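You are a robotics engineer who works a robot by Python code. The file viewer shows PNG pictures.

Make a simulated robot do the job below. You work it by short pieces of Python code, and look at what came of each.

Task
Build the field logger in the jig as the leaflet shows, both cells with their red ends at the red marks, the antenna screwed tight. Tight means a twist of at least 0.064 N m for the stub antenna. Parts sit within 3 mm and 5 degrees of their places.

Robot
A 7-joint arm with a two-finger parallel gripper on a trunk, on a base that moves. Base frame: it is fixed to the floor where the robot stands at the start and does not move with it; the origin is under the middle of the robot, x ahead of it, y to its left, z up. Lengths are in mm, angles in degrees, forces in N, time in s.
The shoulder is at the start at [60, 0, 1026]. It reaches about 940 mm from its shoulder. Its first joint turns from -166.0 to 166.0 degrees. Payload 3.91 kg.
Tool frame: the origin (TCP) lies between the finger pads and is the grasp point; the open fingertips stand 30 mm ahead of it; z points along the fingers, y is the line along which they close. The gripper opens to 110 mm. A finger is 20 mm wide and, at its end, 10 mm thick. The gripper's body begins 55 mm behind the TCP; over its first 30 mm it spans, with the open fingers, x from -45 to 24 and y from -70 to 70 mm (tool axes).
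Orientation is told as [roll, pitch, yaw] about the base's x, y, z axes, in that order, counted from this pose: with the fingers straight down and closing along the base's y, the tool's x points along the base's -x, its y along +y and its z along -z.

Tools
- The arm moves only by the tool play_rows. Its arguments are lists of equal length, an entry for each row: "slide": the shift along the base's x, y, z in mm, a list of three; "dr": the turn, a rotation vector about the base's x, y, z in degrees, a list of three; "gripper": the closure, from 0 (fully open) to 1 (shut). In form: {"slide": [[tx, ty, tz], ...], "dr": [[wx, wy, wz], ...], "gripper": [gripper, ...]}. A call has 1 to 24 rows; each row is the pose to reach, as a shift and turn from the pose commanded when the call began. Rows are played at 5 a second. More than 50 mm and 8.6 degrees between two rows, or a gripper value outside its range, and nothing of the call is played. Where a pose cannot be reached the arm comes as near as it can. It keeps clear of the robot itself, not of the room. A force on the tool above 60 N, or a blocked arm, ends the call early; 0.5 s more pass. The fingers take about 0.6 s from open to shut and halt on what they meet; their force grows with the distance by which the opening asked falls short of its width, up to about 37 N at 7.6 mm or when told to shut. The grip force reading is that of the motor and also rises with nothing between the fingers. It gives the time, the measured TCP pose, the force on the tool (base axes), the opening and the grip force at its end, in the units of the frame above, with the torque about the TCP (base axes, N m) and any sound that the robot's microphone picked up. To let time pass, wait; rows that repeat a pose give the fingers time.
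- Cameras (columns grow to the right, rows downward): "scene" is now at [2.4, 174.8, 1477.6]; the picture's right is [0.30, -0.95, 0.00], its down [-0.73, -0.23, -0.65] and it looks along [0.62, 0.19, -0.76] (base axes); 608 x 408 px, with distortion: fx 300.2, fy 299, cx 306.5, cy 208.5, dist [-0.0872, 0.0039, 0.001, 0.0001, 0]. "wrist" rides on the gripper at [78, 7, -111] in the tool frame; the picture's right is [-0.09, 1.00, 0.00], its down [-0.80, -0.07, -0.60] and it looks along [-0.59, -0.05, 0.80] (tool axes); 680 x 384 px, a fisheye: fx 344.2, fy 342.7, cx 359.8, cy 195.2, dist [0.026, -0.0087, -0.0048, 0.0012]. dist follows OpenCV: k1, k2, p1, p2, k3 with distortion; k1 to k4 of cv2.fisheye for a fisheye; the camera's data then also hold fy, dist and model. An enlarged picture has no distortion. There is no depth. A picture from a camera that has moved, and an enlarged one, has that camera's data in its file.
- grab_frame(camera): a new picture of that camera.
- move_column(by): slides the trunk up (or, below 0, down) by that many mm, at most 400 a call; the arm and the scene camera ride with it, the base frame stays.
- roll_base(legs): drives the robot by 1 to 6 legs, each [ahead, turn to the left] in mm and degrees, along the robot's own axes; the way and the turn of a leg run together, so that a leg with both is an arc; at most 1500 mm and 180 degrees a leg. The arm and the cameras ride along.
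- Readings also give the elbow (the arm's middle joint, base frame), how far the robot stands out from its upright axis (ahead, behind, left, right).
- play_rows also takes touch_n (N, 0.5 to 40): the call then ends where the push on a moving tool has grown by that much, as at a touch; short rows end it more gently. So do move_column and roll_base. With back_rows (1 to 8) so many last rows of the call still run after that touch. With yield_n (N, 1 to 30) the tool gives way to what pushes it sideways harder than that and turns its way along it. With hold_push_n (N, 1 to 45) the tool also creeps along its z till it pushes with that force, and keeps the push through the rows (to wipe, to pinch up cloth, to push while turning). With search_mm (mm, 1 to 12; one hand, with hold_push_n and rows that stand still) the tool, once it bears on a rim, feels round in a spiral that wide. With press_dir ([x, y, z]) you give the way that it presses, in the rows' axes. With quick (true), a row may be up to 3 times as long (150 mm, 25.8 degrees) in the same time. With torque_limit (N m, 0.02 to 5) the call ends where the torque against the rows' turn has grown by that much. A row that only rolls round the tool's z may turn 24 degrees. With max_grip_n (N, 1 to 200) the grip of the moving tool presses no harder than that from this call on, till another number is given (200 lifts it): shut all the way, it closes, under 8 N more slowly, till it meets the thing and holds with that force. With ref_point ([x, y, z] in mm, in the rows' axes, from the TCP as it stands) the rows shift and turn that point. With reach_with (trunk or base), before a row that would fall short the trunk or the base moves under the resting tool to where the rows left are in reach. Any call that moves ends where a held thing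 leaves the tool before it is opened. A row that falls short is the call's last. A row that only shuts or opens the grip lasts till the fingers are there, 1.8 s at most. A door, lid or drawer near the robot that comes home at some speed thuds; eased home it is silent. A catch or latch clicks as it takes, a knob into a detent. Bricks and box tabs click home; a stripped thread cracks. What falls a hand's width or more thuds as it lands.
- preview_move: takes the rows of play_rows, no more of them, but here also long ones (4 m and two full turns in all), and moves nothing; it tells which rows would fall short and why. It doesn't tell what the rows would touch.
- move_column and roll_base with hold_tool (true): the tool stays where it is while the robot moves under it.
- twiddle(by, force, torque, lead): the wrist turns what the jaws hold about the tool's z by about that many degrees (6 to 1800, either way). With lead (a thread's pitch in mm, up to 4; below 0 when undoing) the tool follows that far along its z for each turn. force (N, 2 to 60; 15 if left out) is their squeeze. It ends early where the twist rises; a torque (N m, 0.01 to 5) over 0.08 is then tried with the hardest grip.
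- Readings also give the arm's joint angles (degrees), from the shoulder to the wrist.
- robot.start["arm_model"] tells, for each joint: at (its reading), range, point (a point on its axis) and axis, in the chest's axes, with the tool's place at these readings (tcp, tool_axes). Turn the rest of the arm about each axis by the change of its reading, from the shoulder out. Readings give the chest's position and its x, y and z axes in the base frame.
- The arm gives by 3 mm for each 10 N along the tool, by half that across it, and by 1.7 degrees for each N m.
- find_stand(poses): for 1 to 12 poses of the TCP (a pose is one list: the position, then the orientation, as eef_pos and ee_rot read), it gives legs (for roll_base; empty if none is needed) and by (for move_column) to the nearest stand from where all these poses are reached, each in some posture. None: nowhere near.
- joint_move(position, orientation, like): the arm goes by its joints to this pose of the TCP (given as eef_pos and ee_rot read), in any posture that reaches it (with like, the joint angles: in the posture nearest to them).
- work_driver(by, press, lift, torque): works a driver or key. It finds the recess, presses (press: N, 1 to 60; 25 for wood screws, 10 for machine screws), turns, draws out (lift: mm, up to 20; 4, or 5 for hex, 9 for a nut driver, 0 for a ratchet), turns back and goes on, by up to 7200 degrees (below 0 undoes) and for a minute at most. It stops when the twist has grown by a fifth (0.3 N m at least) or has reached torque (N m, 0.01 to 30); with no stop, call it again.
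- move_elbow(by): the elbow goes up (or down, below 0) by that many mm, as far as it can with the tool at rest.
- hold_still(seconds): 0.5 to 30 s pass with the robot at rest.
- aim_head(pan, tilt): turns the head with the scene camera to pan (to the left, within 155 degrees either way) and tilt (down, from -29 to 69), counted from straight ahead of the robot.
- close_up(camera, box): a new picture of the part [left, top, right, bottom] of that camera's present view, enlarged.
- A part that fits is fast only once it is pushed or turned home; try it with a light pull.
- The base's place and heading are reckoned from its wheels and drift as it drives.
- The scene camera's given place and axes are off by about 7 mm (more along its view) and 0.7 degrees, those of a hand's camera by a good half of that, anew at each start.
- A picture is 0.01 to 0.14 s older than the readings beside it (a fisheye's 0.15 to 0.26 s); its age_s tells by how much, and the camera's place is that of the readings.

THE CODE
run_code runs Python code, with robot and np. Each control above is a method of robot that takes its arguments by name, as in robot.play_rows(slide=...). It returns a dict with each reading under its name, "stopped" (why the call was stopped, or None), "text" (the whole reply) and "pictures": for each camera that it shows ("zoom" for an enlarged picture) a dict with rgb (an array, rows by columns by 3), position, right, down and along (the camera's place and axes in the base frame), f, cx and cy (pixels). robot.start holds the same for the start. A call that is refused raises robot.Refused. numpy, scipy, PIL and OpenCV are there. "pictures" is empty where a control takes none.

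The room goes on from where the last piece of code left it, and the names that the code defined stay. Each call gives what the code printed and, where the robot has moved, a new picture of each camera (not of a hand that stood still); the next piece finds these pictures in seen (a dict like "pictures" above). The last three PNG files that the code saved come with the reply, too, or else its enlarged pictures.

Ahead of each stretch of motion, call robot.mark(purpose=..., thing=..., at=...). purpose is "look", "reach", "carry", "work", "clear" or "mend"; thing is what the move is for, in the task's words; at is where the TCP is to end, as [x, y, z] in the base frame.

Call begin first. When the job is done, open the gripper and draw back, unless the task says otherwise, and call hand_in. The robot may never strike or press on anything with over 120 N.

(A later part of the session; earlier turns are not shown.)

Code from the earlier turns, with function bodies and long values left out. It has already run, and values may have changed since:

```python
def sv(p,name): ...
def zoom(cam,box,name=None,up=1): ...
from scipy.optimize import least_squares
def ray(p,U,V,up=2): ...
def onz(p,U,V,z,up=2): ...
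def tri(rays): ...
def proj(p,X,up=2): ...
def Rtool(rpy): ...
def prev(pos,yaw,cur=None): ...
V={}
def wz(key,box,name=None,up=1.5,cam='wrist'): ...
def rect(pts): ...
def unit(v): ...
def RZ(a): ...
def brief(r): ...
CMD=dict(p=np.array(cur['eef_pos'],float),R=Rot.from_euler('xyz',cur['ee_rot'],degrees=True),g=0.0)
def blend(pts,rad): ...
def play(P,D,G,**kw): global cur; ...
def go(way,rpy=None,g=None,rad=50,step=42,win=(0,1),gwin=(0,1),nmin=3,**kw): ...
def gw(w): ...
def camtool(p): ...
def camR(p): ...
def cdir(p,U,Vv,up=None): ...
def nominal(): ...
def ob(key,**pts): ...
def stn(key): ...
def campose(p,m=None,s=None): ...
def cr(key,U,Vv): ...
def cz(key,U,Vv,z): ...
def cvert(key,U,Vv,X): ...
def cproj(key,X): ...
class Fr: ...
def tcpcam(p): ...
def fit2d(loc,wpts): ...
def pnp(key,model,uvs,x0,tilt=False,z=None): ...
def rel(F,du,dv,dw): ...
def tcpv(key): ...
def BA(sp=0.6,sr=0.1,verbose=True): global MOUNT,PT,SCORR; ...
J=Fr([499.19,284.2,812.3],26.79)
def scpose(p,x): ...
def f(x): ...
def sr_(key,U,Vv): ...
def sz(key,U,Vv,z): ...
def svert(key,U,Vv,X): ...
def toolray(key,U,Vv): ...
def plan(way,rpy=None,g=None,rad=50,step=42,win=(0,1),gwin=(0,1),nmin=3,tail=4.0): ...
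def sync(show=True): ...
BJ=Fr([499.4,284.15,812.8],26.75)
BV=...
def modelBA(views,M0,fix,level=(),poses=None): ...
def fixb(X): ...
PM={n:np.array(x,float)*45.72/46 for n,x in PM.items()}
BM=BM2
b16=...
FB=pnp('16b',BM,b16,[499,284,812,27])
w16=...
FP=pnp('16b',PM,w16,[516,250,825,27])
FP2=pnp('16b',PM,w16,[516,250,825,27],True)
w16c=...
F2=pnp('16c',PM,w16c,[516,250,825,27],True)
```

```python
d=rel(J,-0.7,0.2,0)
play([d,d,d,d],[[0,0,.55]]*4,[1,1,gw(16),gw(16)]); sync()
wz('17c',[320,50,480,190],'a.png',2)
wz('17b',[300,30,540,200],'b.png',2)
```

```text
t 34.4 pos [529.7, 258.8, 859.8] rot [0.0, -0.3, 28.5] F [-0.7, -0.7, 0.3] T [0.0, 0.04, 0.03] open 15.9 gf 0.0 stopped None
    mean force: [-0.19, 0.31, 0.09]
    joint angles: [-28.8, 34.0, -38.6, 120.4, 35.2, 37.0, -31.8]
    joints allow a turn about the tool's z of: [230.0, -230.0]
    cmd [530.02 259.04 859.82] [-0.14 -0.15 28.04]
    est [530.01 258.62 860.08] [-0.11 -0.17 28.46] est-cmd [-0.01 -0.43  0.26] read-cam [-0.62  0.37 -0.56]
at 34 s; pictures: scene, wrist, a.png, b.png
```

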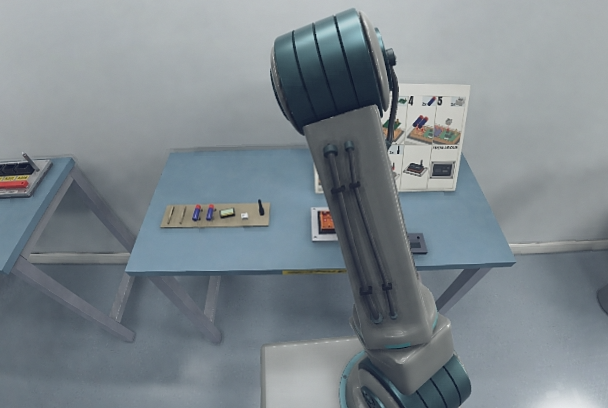

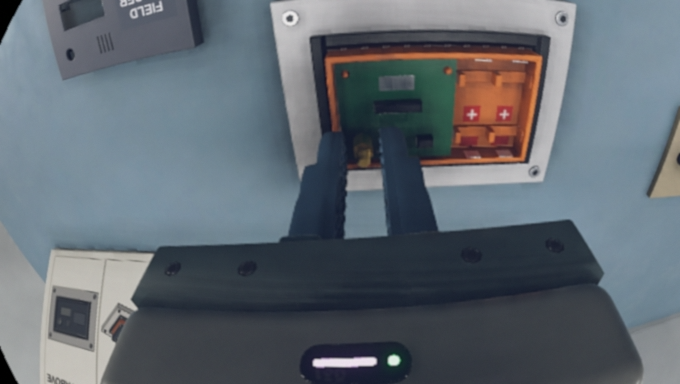

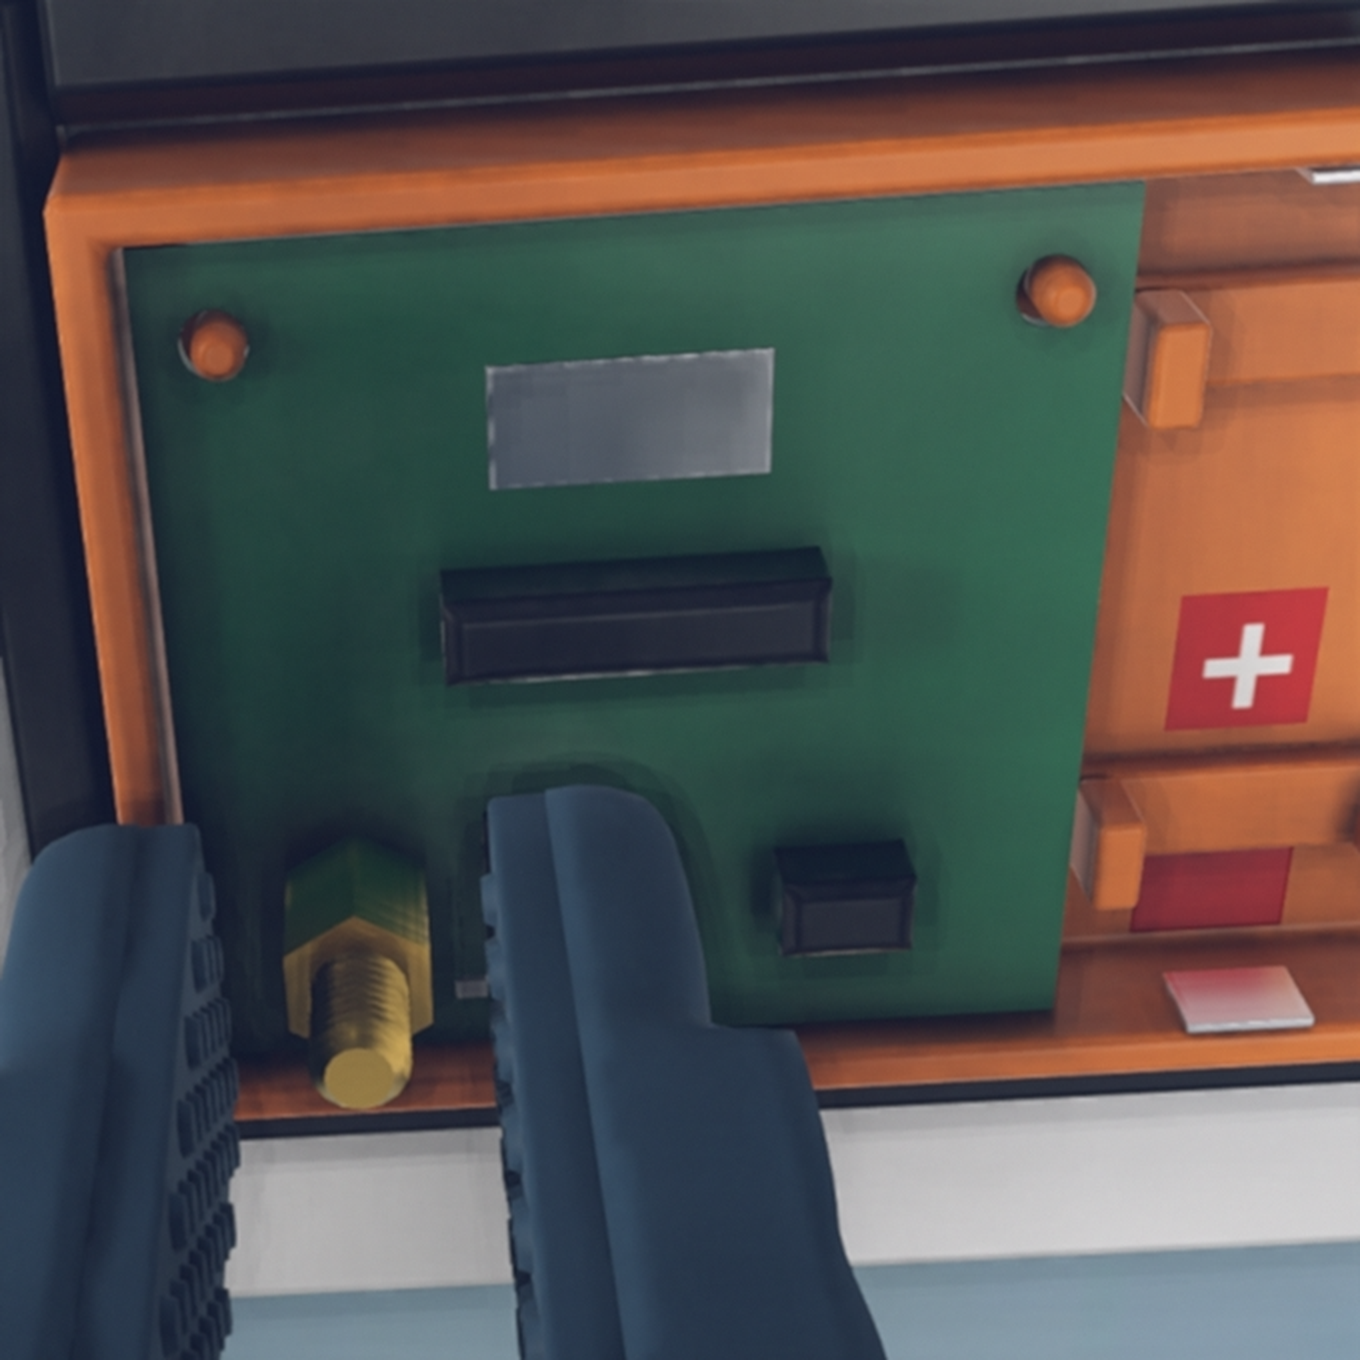

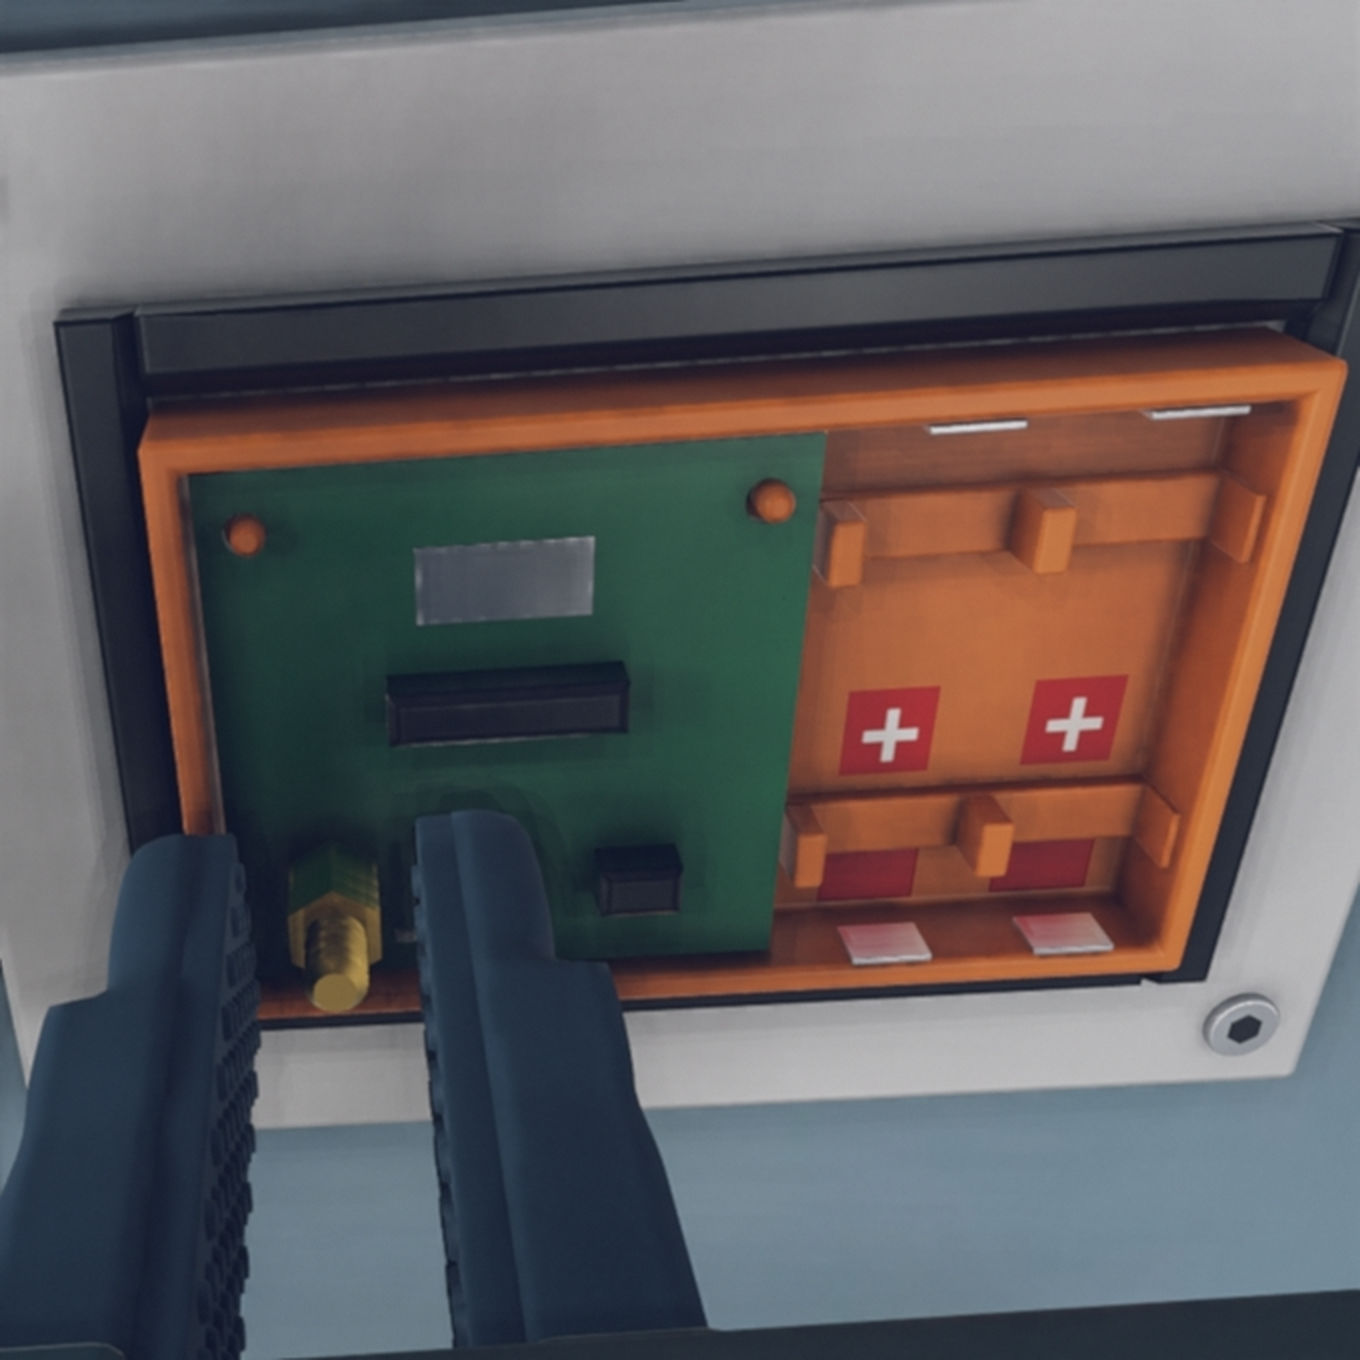

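```python
b17=dict(bNR=(138,452),bNL=(1347,363),bFL=(1180,970),pL=(1074,724),pR=(890,735),cNL=(1201,413),cNR=(978,427),cFL=(1072,951),cFR=(891,961))
FB=pnp('17b',BM,b17,[499,284,812,27])
w17=dict(FL=(1054,1009),smaT=(361,1078),hexN=(355,917),h1NL=(833,577),h1FL=(828,661),h1FR=(447,686),h2FL=(911,947),h2FR=(785,955),lNR=(485,366),lNL=(774,349),lFL=(771,471),lFR=(490,489),hR=(213,345))
F2=pnp('17c',PM,w17,[516,250,825,27],True)
print([FB.loc(F2.w(*PM[n])) for n in ['hL','hR','FL','FR','NR','NL']],F2.yaw-FB.yaw)
# cradle geometry from views 5, 3, 17
F5=pnp('5base',BM,BV['5base'],[643,33,798,44]); F3=pnp('3base',BM,BV['3base'],[655,26,798,46]); F1=pnp('1base',BM,BV['1base'],[700,6,798,53])
def lr(F,key,uv): o,d=cr(key,*uv); return F.loc(o),F.M.T@d
for n,a,b,c in [('midrib top NL',(1055,530),(952,626),(1075,509)),('midrib top NR',(1018,533),(925,626),(1044,511)),('midrib top FL',(1052,594),(935,689),(1064,571)),('rrib top NL',(832,549),(752,622),(864,520)),('rrib top FR',(801,617),(713,685),(831,585)),('wallrib',(1251,513),(1130,633),(1267,497)),('cross FL',(1221,547),(1061,667),(1200,538)),('cross mid',(1056,558),(949,666),(1071,543))]:
    print(n,*tri([lr(F5,'5base',a),lr(F3,'3base',b),lr(FB,'17b',c)]))
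```

```text
pnp 17b [500.94 283.66 812.32  27.  ] res [0.16 0.05 0.06 0.04 0.1  0.14 0.17 0.17 0.11]
pnp 17c [508.9  266.6  825.16  26.71  -0.37  -0.33] res [0.03 0.05 0.01 0.04 0.08 0.11 0.1  0.18 0.09 0.12 0.04 0.12 0.02]
[array([ -4.14, -20.38,  12.6 ]), array([ 41.57, -20.61,  12.98]), array([-8.34, 24.64, 12.66]), array([46.22, 24.36, 13.12]), array([ 45.97, -25.93,  13.01]), array([ -8.59, -25.65,  12.55])] -0.2878355230999432
pnp 5base [642.23  30.89 799.23  44.51] res [0.09 0.04 0.09 0.11 0.02 0.01 0.04 0.01 0.1  0.07 0.06 0.06 0.02 0.04 0.   0.05]
pnp 3base [654.71  24.69 801.22  46.53] res [0.31 0.16 0.12 0.22 0.23 0.12 0.25 0.18 0.09 0.07 0.28 0.09]
pnp 1base [699.94   6.22 800.42  53.26] res [0.14 0.18 0.27 0.19 0.39 0.1  0.04 0.22 0.1  0.28 0.02 0.1  0.11 0.05]
midrib top NL [-30.94 -17.75  11.96] [0.09, 0.18, 0.09]
midrib top NR [-27.82 -18.13  13.06] [0.04, 0.08, 0.11]
midrib top FL [-30.65 -12.63  13.13] [0.05, 0.04, 0.08]
rrib top NL [-12.8  -17.79  11.79] [0.13, 0.04, 0.1]
rrib top FR [ -9.93 -12.88  13.85] [0.05, 0.12, 0.17]
wallrib [-46.41 -18.13  13.38] [0.15, 0.06, 0.2]
cross FL [-45.93 -12.39   5.99] [0.33, 0.31, 0.53]
cross mid [-31.1  -15.01  12.66] [0.48, 0.5, 0.21]
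at 34 s; pictures: none, as the robot has not moved
```

```python
PinB=Fr(FB.loc(F2.c),90+F2.yaw-FB.yaw); print(PinB.c)
T=np.array([358.5,650.5,880.])
robot.mark(purpose='reach',thing='first cell',at=[358.5,650.5,850])
c=CMD['p']
go([[c[0],c[1],930],[T[0],T[1],930],T],[0,0,26.6-90],gw(64),rad=38,step=42,win=(.1,.92),gwin=(.15,.45)); sync()
```

```text
[18.82 -0.65 12.84]
t 38.4 pos [357.9, 651.5, 879.7] rot [0.0, 0.3, -63.7] F [0.4, -0.8, 0.0] T [0.01, -0.04, -0.01] open 63.4 gf 0.1 stopped None
    joint angles: [-68.5, 62.4, -55.7, 73.5, 51.5, 69.7, 105.3]
    joints allow a turn about the tool's z of: [70.0, -330.0]
    cmd [358.5 650.5 880. ] [  0.    0.  -63.4]
    est [359.39 651.15 879.66] [  0.06   0.28 -63.73] est-cmd [ 0.89  0.65 -0.34] read-cam [-2.98  0.71  0.08]
at 38 s; pictures: scene, wrist
```

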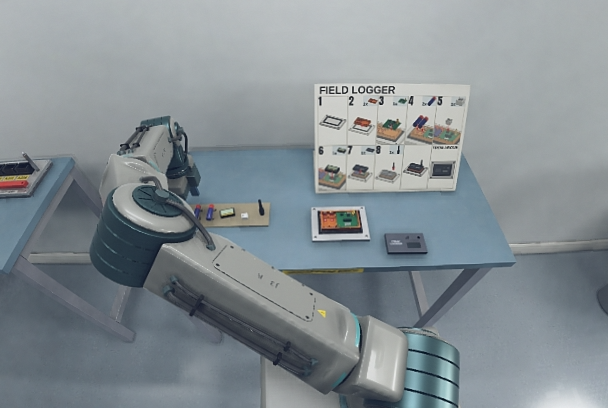

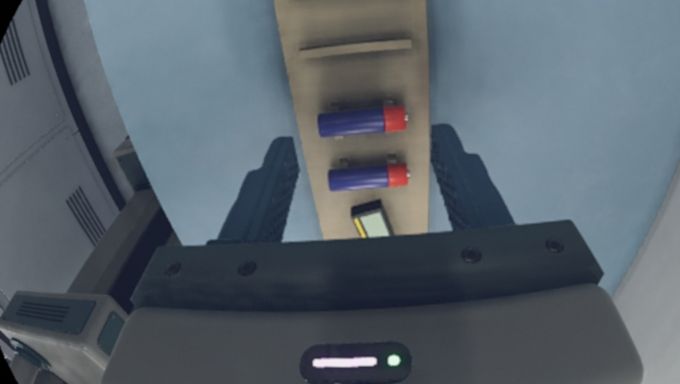

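```python
wz('18c',[308,92,420,204],'a.png',2)
```

```text
at 38 s; pictures: a.png
```

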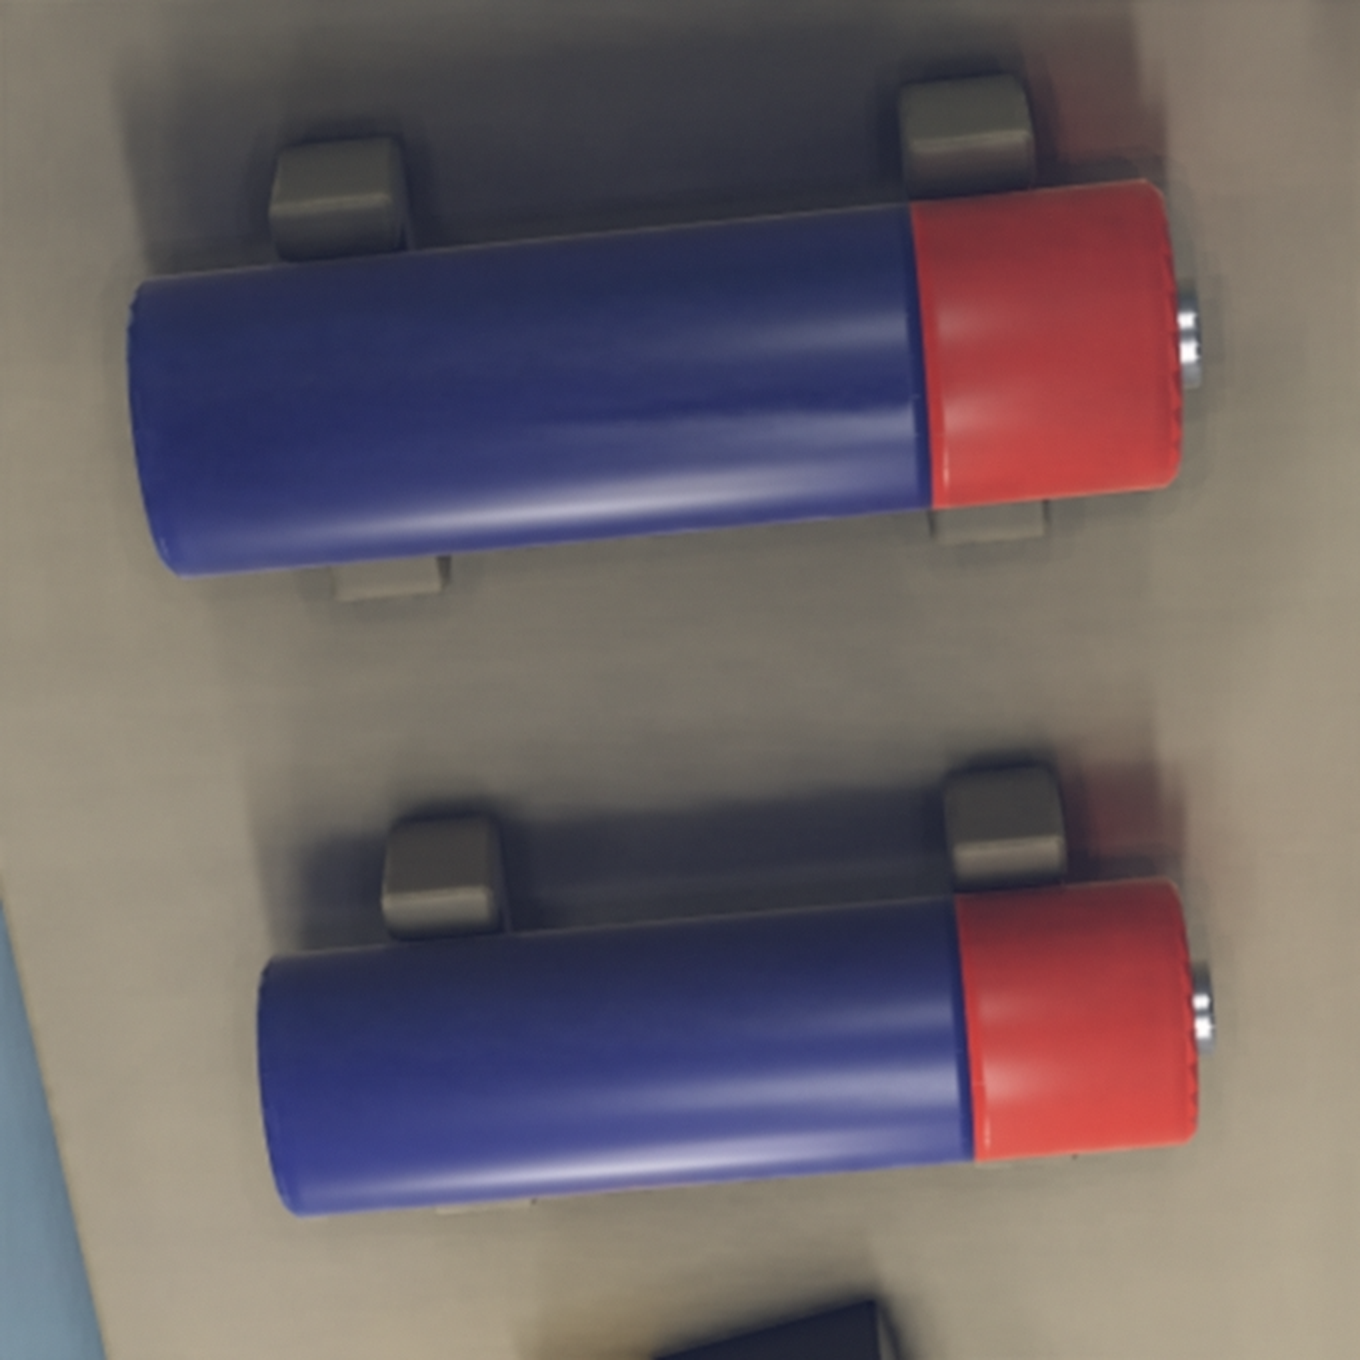

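```python
def cylres(x,rays,r):
    c=np.array(x[:3]); a=np.radians(x[3]); ax=np.array([np.cos(a),np.sin(a),0]); out=[]
    for o,d in rays:
        n=unit(np.cross(d,ax)); out.append(abs((o-c)@n)-r)
    return out
def endres(x,rays,off,r):
    # rays that graze the end circle at 'off' along the axis
    c=np.array(x[:3]); a=np.radians(x[3]); ax=np.array([np.cos(a),np.sin(a),0]); s=np.array([-ax[1],ax[0],0]); out=[]
    th=np.linspace(0,2*np.pi,721); C=c+ax*off+r*(np.cos(th)[:,None]*s+np.sin(th)[:,None]*np.array([0,0,1]))
    for o,d in rays:
        q=np.cross(C-o,d); dist=np.linalg.norm(q,axis=1); out.append(dist.min())
    return out
A18=[cr('18c',*u) for u in [(200,275),(880,205),(250,571),(900,511)]]; B18=[cr('18c',*u) for u in [(320,950),(930,898),(350,1213),(950,1163)]]
A12=[cr('12c',*u) for u in [(580,268),(730,685),(768,205),(899,640)]]; B12=[cr('12c',*u) for u in [(90,375),(288,776),(280,310),(455,712)]]
As=[sr_('11sc',*u) for u in [(112,555),(173,325),(240,575),(297,350)]]; Bs=[sr_('11sc',*u) for u in [(447,550),(500,318),(574,568),(624,342)]]
for nm,RS,x0 in [('A',(A18,A12,As),[358,650,818,26.6]),('B',(B18,B12,Bs),[375,616,818,26.6])]:
    s=least_squares(lambda x:np.r_[cylres(x,RS[0]+RS[1],x[4]),0.01*((np.array(x[:2])-x0[:2])@unit([.9,.45]))],x0+[7.25]); print(nm,'wrist only',s.x,s.fun)
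    for r_ in (7,7.25):
        for k in (0,1):
            s=least_squares(lambda x:np.r_[cylres(x,RS[k],r_),0.01*((np.array(x[:2])-x0[:2])@unit([.9,.45]))],x0); print(nm,r_,k,s.x,s.fun)
# band edge / end-face centres
print('A near face',tri([cr('12c',661,197),sr_('11sc',167,594)]),'B',tri([cr('12c',164,301),sr_('11sc',503,587)]))
for z in (817,818,819,820):
    a=cz('18c',139,410,z); b=cz('18c',1178,335,z); n_=cz('18c',1199,335,z)
    print(z,a,b,np.linalg.norm(a-b),np.linalg.norm(a-n_), np.linalg.norm(cz('18c',1188,283,z)-cz('18c',1192,388,z)))
```

```text
A wrist only [355.64 654.72 831.9   26.77   6.44] [-0.08  0.05 -0.04  0.    0.06 -0.02  0.09 -0.06 -0.  ]
A 7 0 [358.54 648.91 817.4   26.86] [-0.04  0.04 -0.05  0.05  0.  ]
A 7 1 [357.44 651.12 818.22  26.69] [ 0.07 -0.07  0.06 -0.06  0.  ]
A 7.25 0 [359.81 646.38 811.08  26.86] [-0.05  0.04 -0.05  0.05  0.  ]
A 7.25 1 [358.27 649.46 811.89  26.69] [ 0.07 -0.07  0.06 -0.07  0.  ]
B wrist only [371.49 623.02 830.93  26.8    6.52] [-0.01 -0.1  -0.07 -0.05  0.11  0.01  0.05  0.06  0.  ]
B 7 0 [375.5  615.   817.4   26.66] [ 0.02 -0.02  0.02 -0.02  0.  ]
B 7 1 [373.87 618.26 820.43  26.92] [ 0.03 -0.03  0.03 -0.03  0.  ]
B 7.25 0 [377.37 611.26 811.08  26.66] [ 0.02 -0.02  0.02 -0.02 -0.  ]
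B 7.25 1 [375.29 615.42 814.18  26.92] [ 0.03 -0.03  0.03 -0.03 -0.  ]
A near face (array([337.52, 640.64, 816.23]), [0.28, 0.28]) B (array([354.53, 606.42, 816.73]), [0.42, 0.42])
817 [338.4  639.79 817.  ] [382.92 660.84 817.  ] 49.244825800996445 50.22868994256955 5.284516107148987
818 [338.36 640.26 818.  ] [382.63 661.19 818.  ] 48.967349786123926 49.9456702244401 5.254739852566072
819 [338.32 640.74 819.  ] [382.33 661.55 819.  ] 48.68987377125141 49.6626505063107 5.224963597983159
820 [338.28 641.21 820.  ] [382.04 661.9  820.  ] 48.412397756378894 49.3796307881812 5.195187343400245
at 38 s; pictures: none, as the robot has not moved
```

```python
def syncv(key):
    CMD['p'],CMD['R']=tcpv(key); print('    tcpv',CMD['p'],CMD['R'].as_euler('xyz',degrees=True))
syncv('18c')
CA=Fr([360.6,650.3,817.4],26.8); print(CA.loc([358.54,648.91,817.4]))
T=CA.w(CA.loc([358.54,648.91,817.4])[0],0.2,32.8)
go([T+[0,0,16],T],[0,0,26.8-90],gw(57),rad=8,step=8,win=(0,.5),touch_n=4); sync()
wz('19c',[290,95,440,215],'a.png',2)
```

```text
tcpv [360.88 650.79 879.62] [  0.11   0.26 -63.76]
[ 0.31 -2.47  0.  ]
t 40.0 pos [357.2, 649.6, 849.8] rot [-0.2, 0.1, -63.1] F [-0.1, -0.2, 0.3] T [-0.01, 0.01, -0.01] open 56.7 gf 0.1 stopped None
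    joint angles: [-68.1, 64.1, -53.9, 74.5, 52.4, 66.8, 103.9]
    joints allow a turn about the tool's z of: [70.0, -330.0]
    cmd [360.92 650.11 850.2 ] [  0.    0.  -63.2]
    est [358.11 648.8  850.33] [ -0.18   0.1  -63.13] est-cmd [-2.81 -1.31  0.13] read-cam [-1.81  1.59 -1.06]
at 40 s; pictures: scene, wrist, a.png
```

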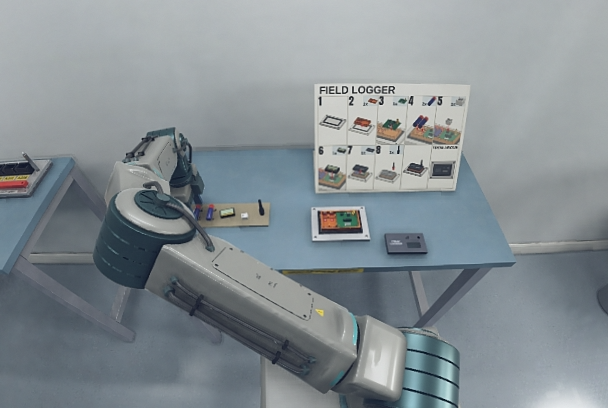

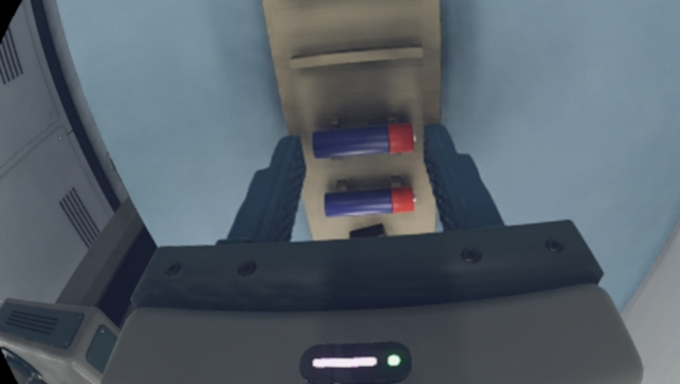

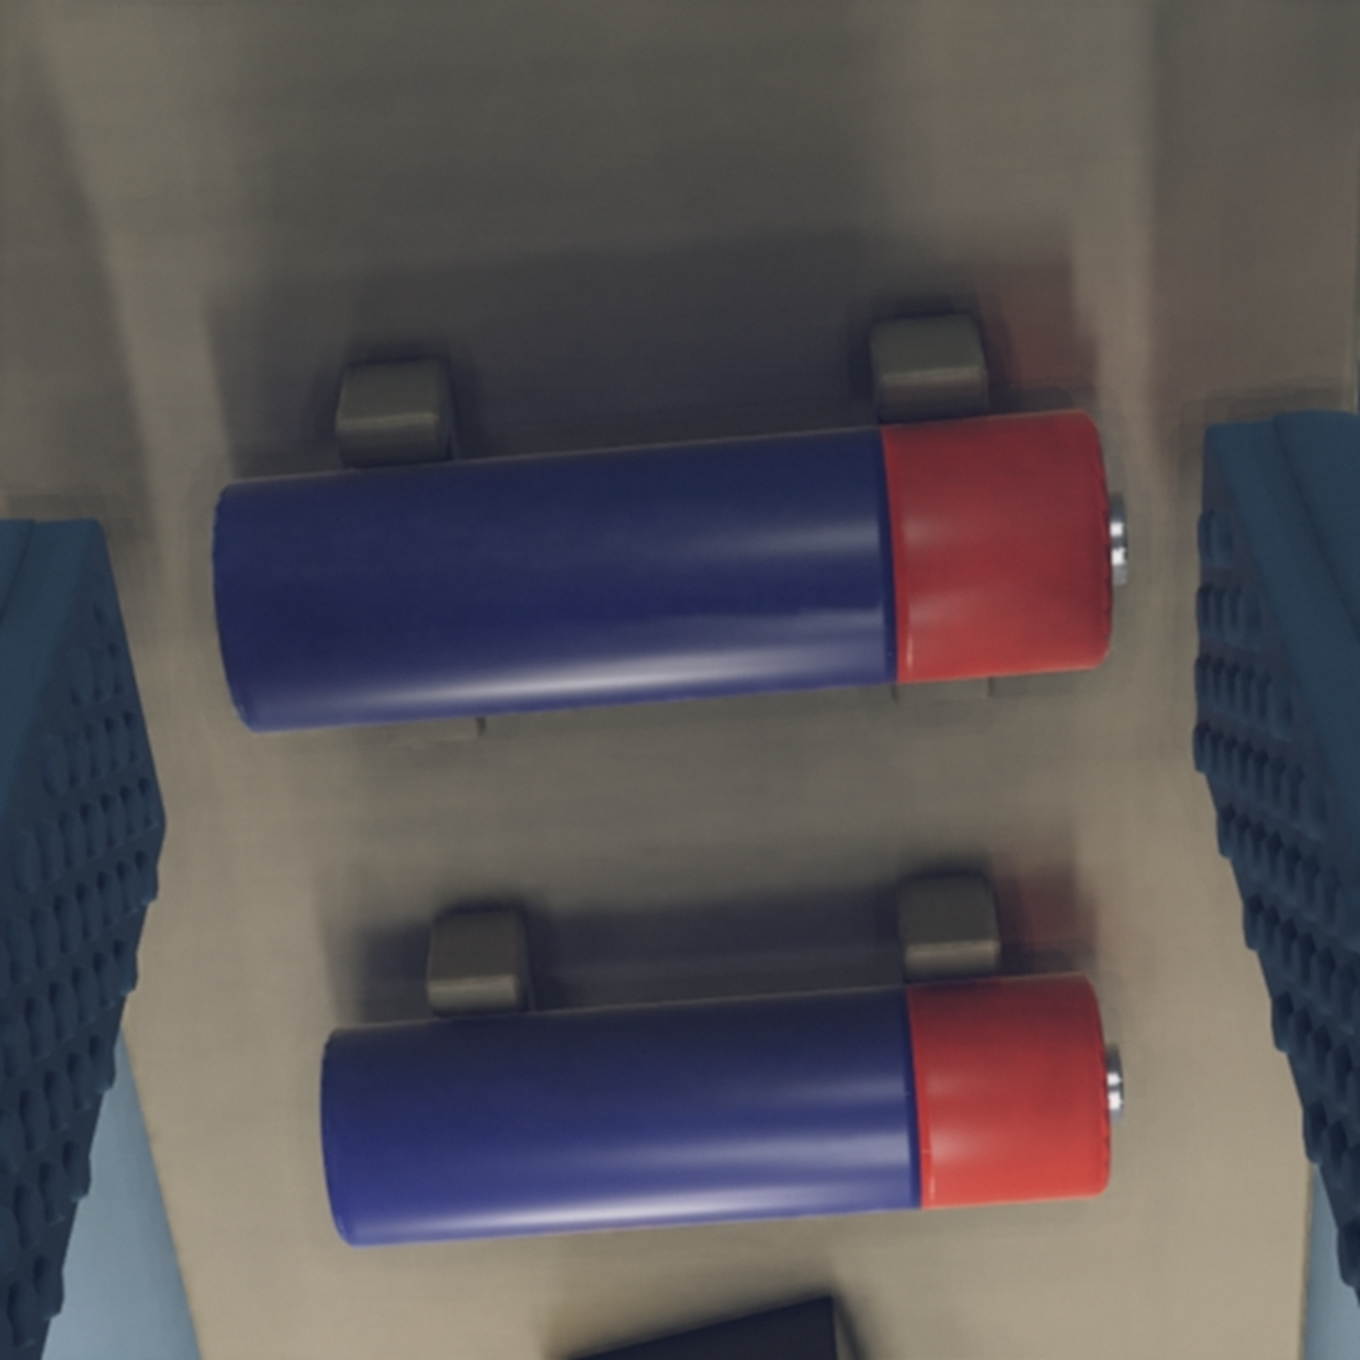

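```python
def celltool(key,sil,e0,e1,nub,r=7.0):
    RS=[toolray(key,*u) for u in sil]
    def f(x):
        c=np.array([x[0],0,x[1]]); ax=unit([x[2],1,0]); return [abs((o-c)@unit(np.cross(d,ax)))-r for o,d in RS]
    s=least_squares(f,[0,33,0]); x=s.x
    ys=[]
    for u,rr in ((e0,r-0.5),(e1,r-0.5),(nub,2.3)):
        o,d=toolray(key,*u); c=np.array([x[0],0,x[1]]); cand=[]
        # point where the ray enters a cylinder of radius rr
        oo=(o-c)[[0,2]]; dd=d[[0,2]]; a=dd@dd; b=2*oo@dd; cc=oo@oo-rr*rr; disc=b*b-4*a*cc
        t=(-b-np.sqrt(max(disc,0)))/(2*a); ys.append((o+t*d)[1])
    print('axis x,z',x[:2],'yaw',np.degrees(x[2]),'ends',np.array(ys),'len',ys[1]-ys[0],ys[2]-ys[0],'res',s.fun); return x,ys
celltool('19c',[(280,479),(860,429),(300,728),(880,685)],(214,600),(1111,545),(1128,540))
celltool('19c',[(380,1026),(890,987),(390,1242),(900,1209)],(322,1135),(1107,1085),(1123,1080))
celltool('18c',[(200,275),(880,205),(250,571),(900,511)],(128,400),(1179,335),(1200,335))
```

```text
axis x,z [ 0.59 35.51] yaw -0.1934192820838471 ends [-24.03  24.3   25.71] len 48.33529830109366 49.743468418047534 res [-0.06  0.06 -0.06  0.06]
axis x,z [  84.79 -110.17] yaw -0.1538458285769058 ends [5.99 5.99 5.99] len -0.001527410348254321 -0.0006837250023714603 res [ 0. -0.  0. -0.]
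axis x,z [  72.8  -117.37] yaw 0.6760728055996793 ends [5.99 5.99 5.99] len 0.00031783696172116294 0.0007621978393119733 res [ 0. -0.  0. -0.]
at 40 s; pictures: none, as the robot has not moved
```

```python
from scipy.ndimage import map_coordinates,gaussian_filter
def edge(key,a,b,n=25,hw=12,chan=None):
    p=V[key]; up=p['up']; im=p['rgb'].astype(float)
    ch=(im[...,2]-im[...,0]) if chan is None else chan(im)
    a=np.array(a,float);b=np.array(b,float); t=unit(b-a); nn=np.array([-t[1],t[0]]); out=[]
    s=np.arange(-hw,hw+.01,0.25)
    for w in np.linspace(0,1,n):
        q=a+(b-a)*w; prof=0
        for k in (-4,-2,0,2,4):
            P=(q+k*t+s[:,None]*nn+.5)/up-.5; prof=prof+map_coordinates(ch,[P[:,1],P[:,0]],order=3,mode='nearest')
        g=np.abs(np.gradient(gaussian_filter(prof,4))); i=g.argmax(); m=(g>0.5*g[i])&(abs(s-s[i])<6); out.append(q+nn*(s[m]@g[m]/g[m].sum()))
    return np.array(out)
def fitline(P):
    c=P.mean(0); u=np.linalg.svd(P-c)[2][0]; t=(P-c)@u; return [c+u*t.min(),c+u*t.max()]
E={}
for k,(a,b) in dict(A0=((280,479),(860,429)),A1=((300,728),(880,685)),B0=((380,1026),(890,987)),B1=((390,1242),(900,1209))).items(): E['19'+k]=fitline(edge('19c',a,b,n=10))
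for k,(a,b) in dict(A0=((200,275),(880,205)),A1=((250,571),(900,511)),B0=((320,950),(930,898)),B1=((350,1213),(950,1163))).items(): E['18'+k]=fitline(edge('18c',a,b,n=10))
for k,(a,b) in dict(A0=((115,545),(170,335)),A1=((242,565),(294,360)),B0=((449,540),(497,330)),B1=((576,558),(621,355))).items(): E['s'+k]=fitline(edge('11sc',a,b,n=10))
def two(pre,rf,key,z):
    out=[]
    for nm,x0 in (('A',[358,650]),('B',[375,616])):
        RS=[rf(key,*u) for u in E[pre+nm+'0']+E[pre+nm+'1']]
        s=least_squares(lambda x:np.r_[cylres([x[0],x[1],z,x[2]],RS,x[3]),0.01*((x[:2]-x0)@unit([.9,.45]))],x0+[26.7,7]); out.append(s.x)
    e=np.array([np.sin(np.radians(26.75)),-np.cos(np.radians(26.75))])
    print(pre,z,'r',out[0][3].round(3),out[1][3].round(3),'spacing',((out[1][:2]-out[0][:2])@e).round(2),'uA',(out[0][:2]@e).round(2))
for z in (815.5,817.5,819.5):
    two('19',cr,'19c',z);two('18',cr,'18c',z);two('s',sr_,'11sc',z)
print(tcpv('19c')[0],tcpv('18c')[0])
```

```text
19 815.5 r 6.936 6.939 spacing 38.16 uA -417.71
18 815.5 r 6.988 6.951 spacing 38.32 uA -417.12
s 815.5 r 6.839 6.885 spacing 38.08 uA -420.86
19 817.5 r 6.844 6.846 spacing 37.65 uA -418.76
18 817.5 r 6.91 6.873 spacing 37.89 uA -418.01
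s 817.5 r 6.818 6.864 spacing 37.96 uA -419.94
19 819.5 r 6.751 6.754 spacing 37.14 uA -419.8
18 819.5 r 6.832 6.796 spacing 37.46 uA -418.91
s 819.5 r 6.797 6.842 spacing 37.85 uA -419.03
[359.01 648.01 850.86] [360.88 650.79 879.62]
at 40 s; pictures: none, as the robot has not moved
```

```python
d=np.array([0,0,-1.8])
play([d,d,d,d],np.zeros((4,3)),[gw(57),gw(57),1,1],max_grip_n=22); sync()
wz('20c',[290,95,440,215],'a.png',2)
```

```text
t 41.2 pos [358.2, 648.6, 848.6] rot [-0.2, 0.0, -63.1] F [0.9, -0.9, 1.0] T [-0.02, -0.03, 0.0] open 48.1 gf 21.5 stopped None
    mean force: [-0.23, -0.52, 0.51]
    joint angles: [-68.0, 64.2, -53.8, 74.6, 52.4, 66.7, 103.9]
    joints allow a turn about the tool's z of: [70.0, -330.0]
    cmd [358.11 648.8  848.53] [ -0.18   0.1  -63.13]
    est [359.61 648.25 849.04] [ -0.19   0.05 -63.11] est-cmd [ 1.5  -0.55  0.5 ] read-cam [-2.82  0.7  -0.87]
at 41 s; pictures: scene, wrist, a.png
```

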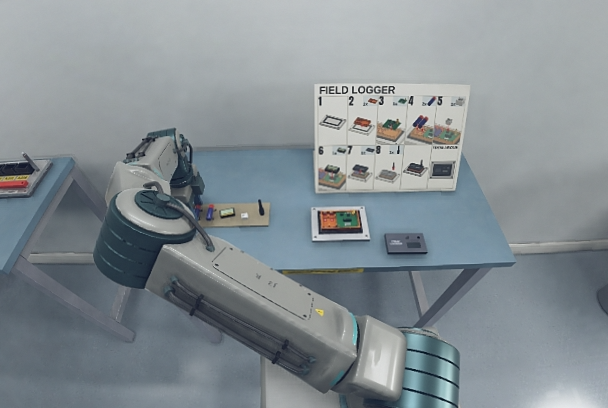

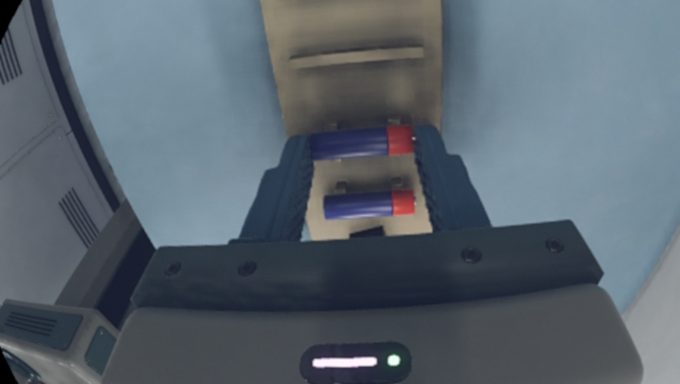

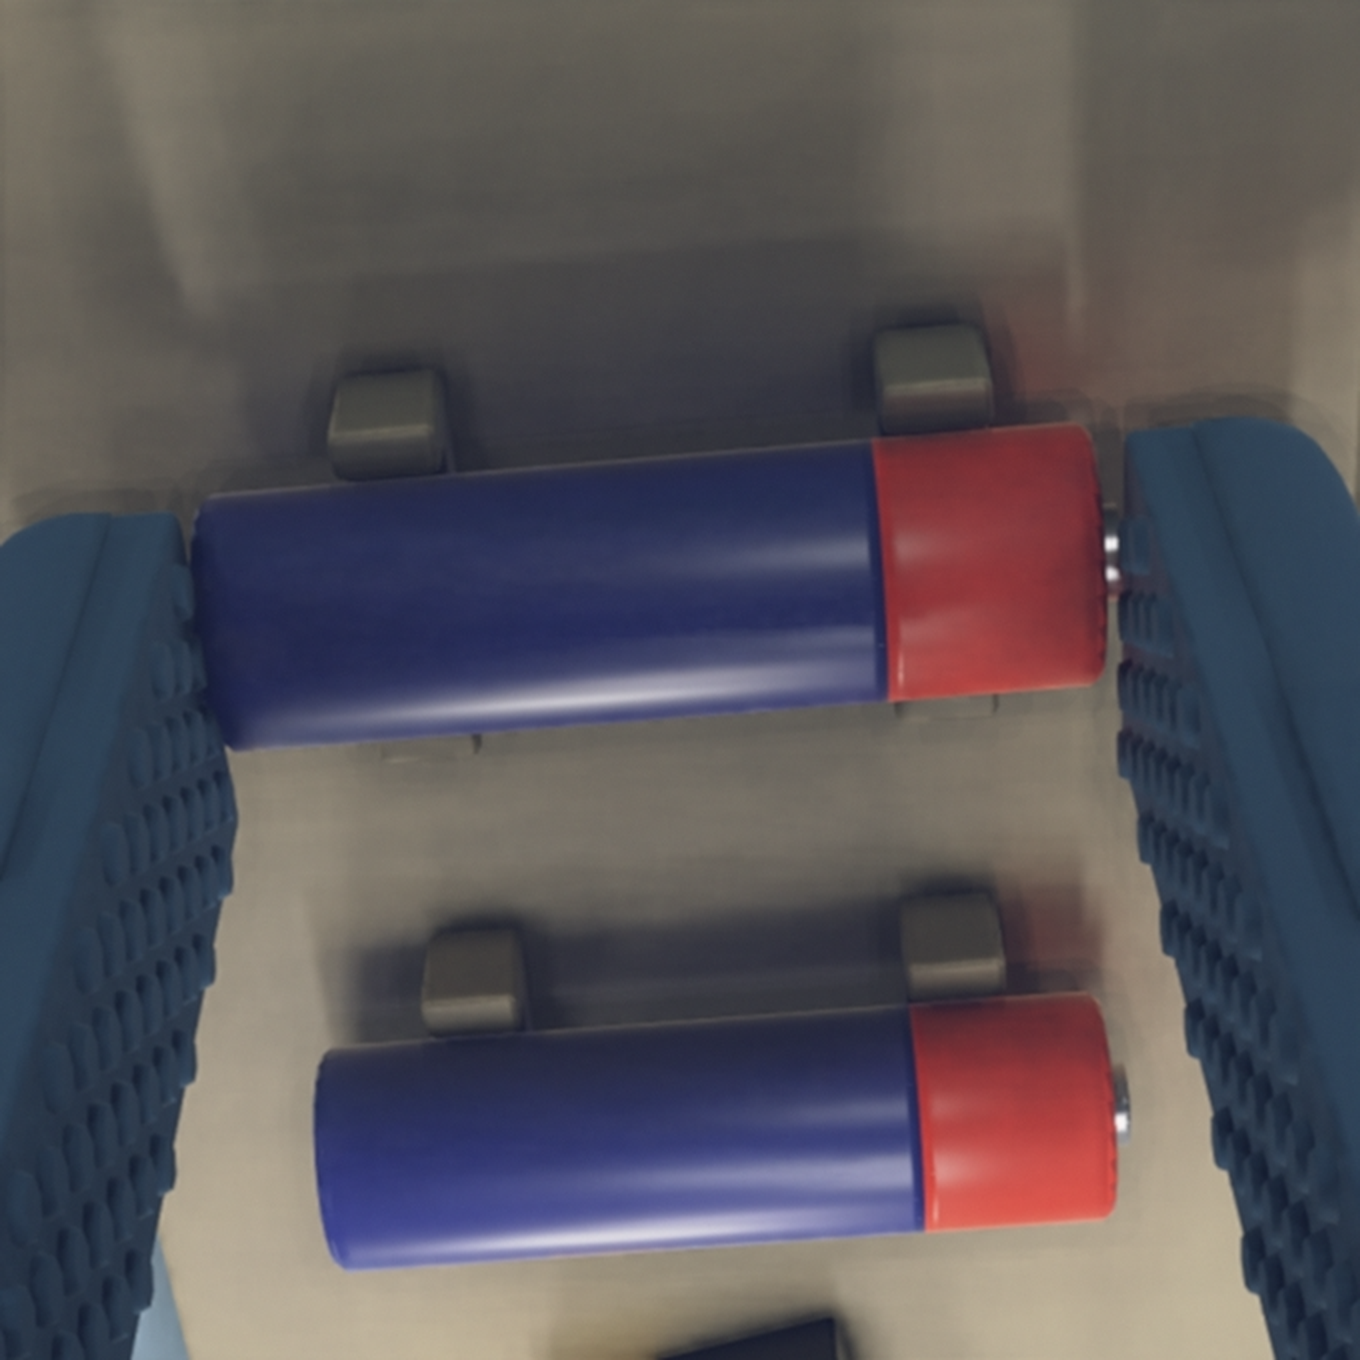

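```python
sil=fitline(edge('20c',(260,490),(850,441),n=10))+fitline(edge('20c',(290,745),(870,702),n=10))
for r_ in (6.75,6.85,6.95):
    x,ys=celltool('20c',sil,(191,600),(1104,560),(1121,555),r_)
for uv in [(177,513),(1128,434)]:
    o,d=toolray('20c',*uv); print(o+d*(29.81-o[2])/d[2])
```

```text
axis x,z [ 3.37 28.36] yaw -0.12167428057725609 ends [-23.9   23.07  24.4 ] len 46.97740800819681 48.30546659718983 res [-0.01  0.01 -0.01  0.01]
axis x,z [ 2.24 30.47] yaw -0.12167427807866689 ends [-24.34  23.33  24.68] len 47.67111834510335 49.023607391179 res [-0.01  0.01 -0.01  0.01]
axis x,z [ 1.12 32.59] yaw -0.12167428420153104 ends [-24.79  23.58  24.96] len 48.364828873723596 49.741748491896324 res [-0.01  0.01 -0.01  0.01]
[  9.59 -25.02  29.81]
[ 9.47 25.2  29.81]
at 41 s; pictures: none, as the robot has not moved
```

```python
T=BJ.w(-37.0,-0.15,0); T[2]=870.5
robot.mark(purpose='carry',thing='first cell',at=[T[0],T[1],858])
c=CMD['p']
go([[c[0],c[1],930],[T[0],T[1],930],T],[0,0,26.8-90],rad=45,step=42,win=(.15,.85)); sync()
wz('21c',[275,60,455,240],'a.png',2)
```

```text
t 44.4 pos [480.4, 319.5, 869.7] rot [-0.1, -0.4, -63.1] F [-0.1, 0.9, 0.3] T [0.04, 0.02, 0.0] open 48.1 gf 22.0 stopped None
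    joint angles: [-53.6, 41.1, -58.0, 121.6, 50.2, 46.1, 57.3]
    joints allow a turn about the tool's z of: [130.0, -330.0]
    cmd [482.61 317.12 870.5 ] [  0.    0.  -63.2]
    est [481.39 318.42 869.43] [ -0.05  -0.3  -63.13] est-cmd [-1.22  1.29 -1.07] read-cam [-1.98  2.17  0.53]
at 44 s; pictures: scene, wrist, a.png
```

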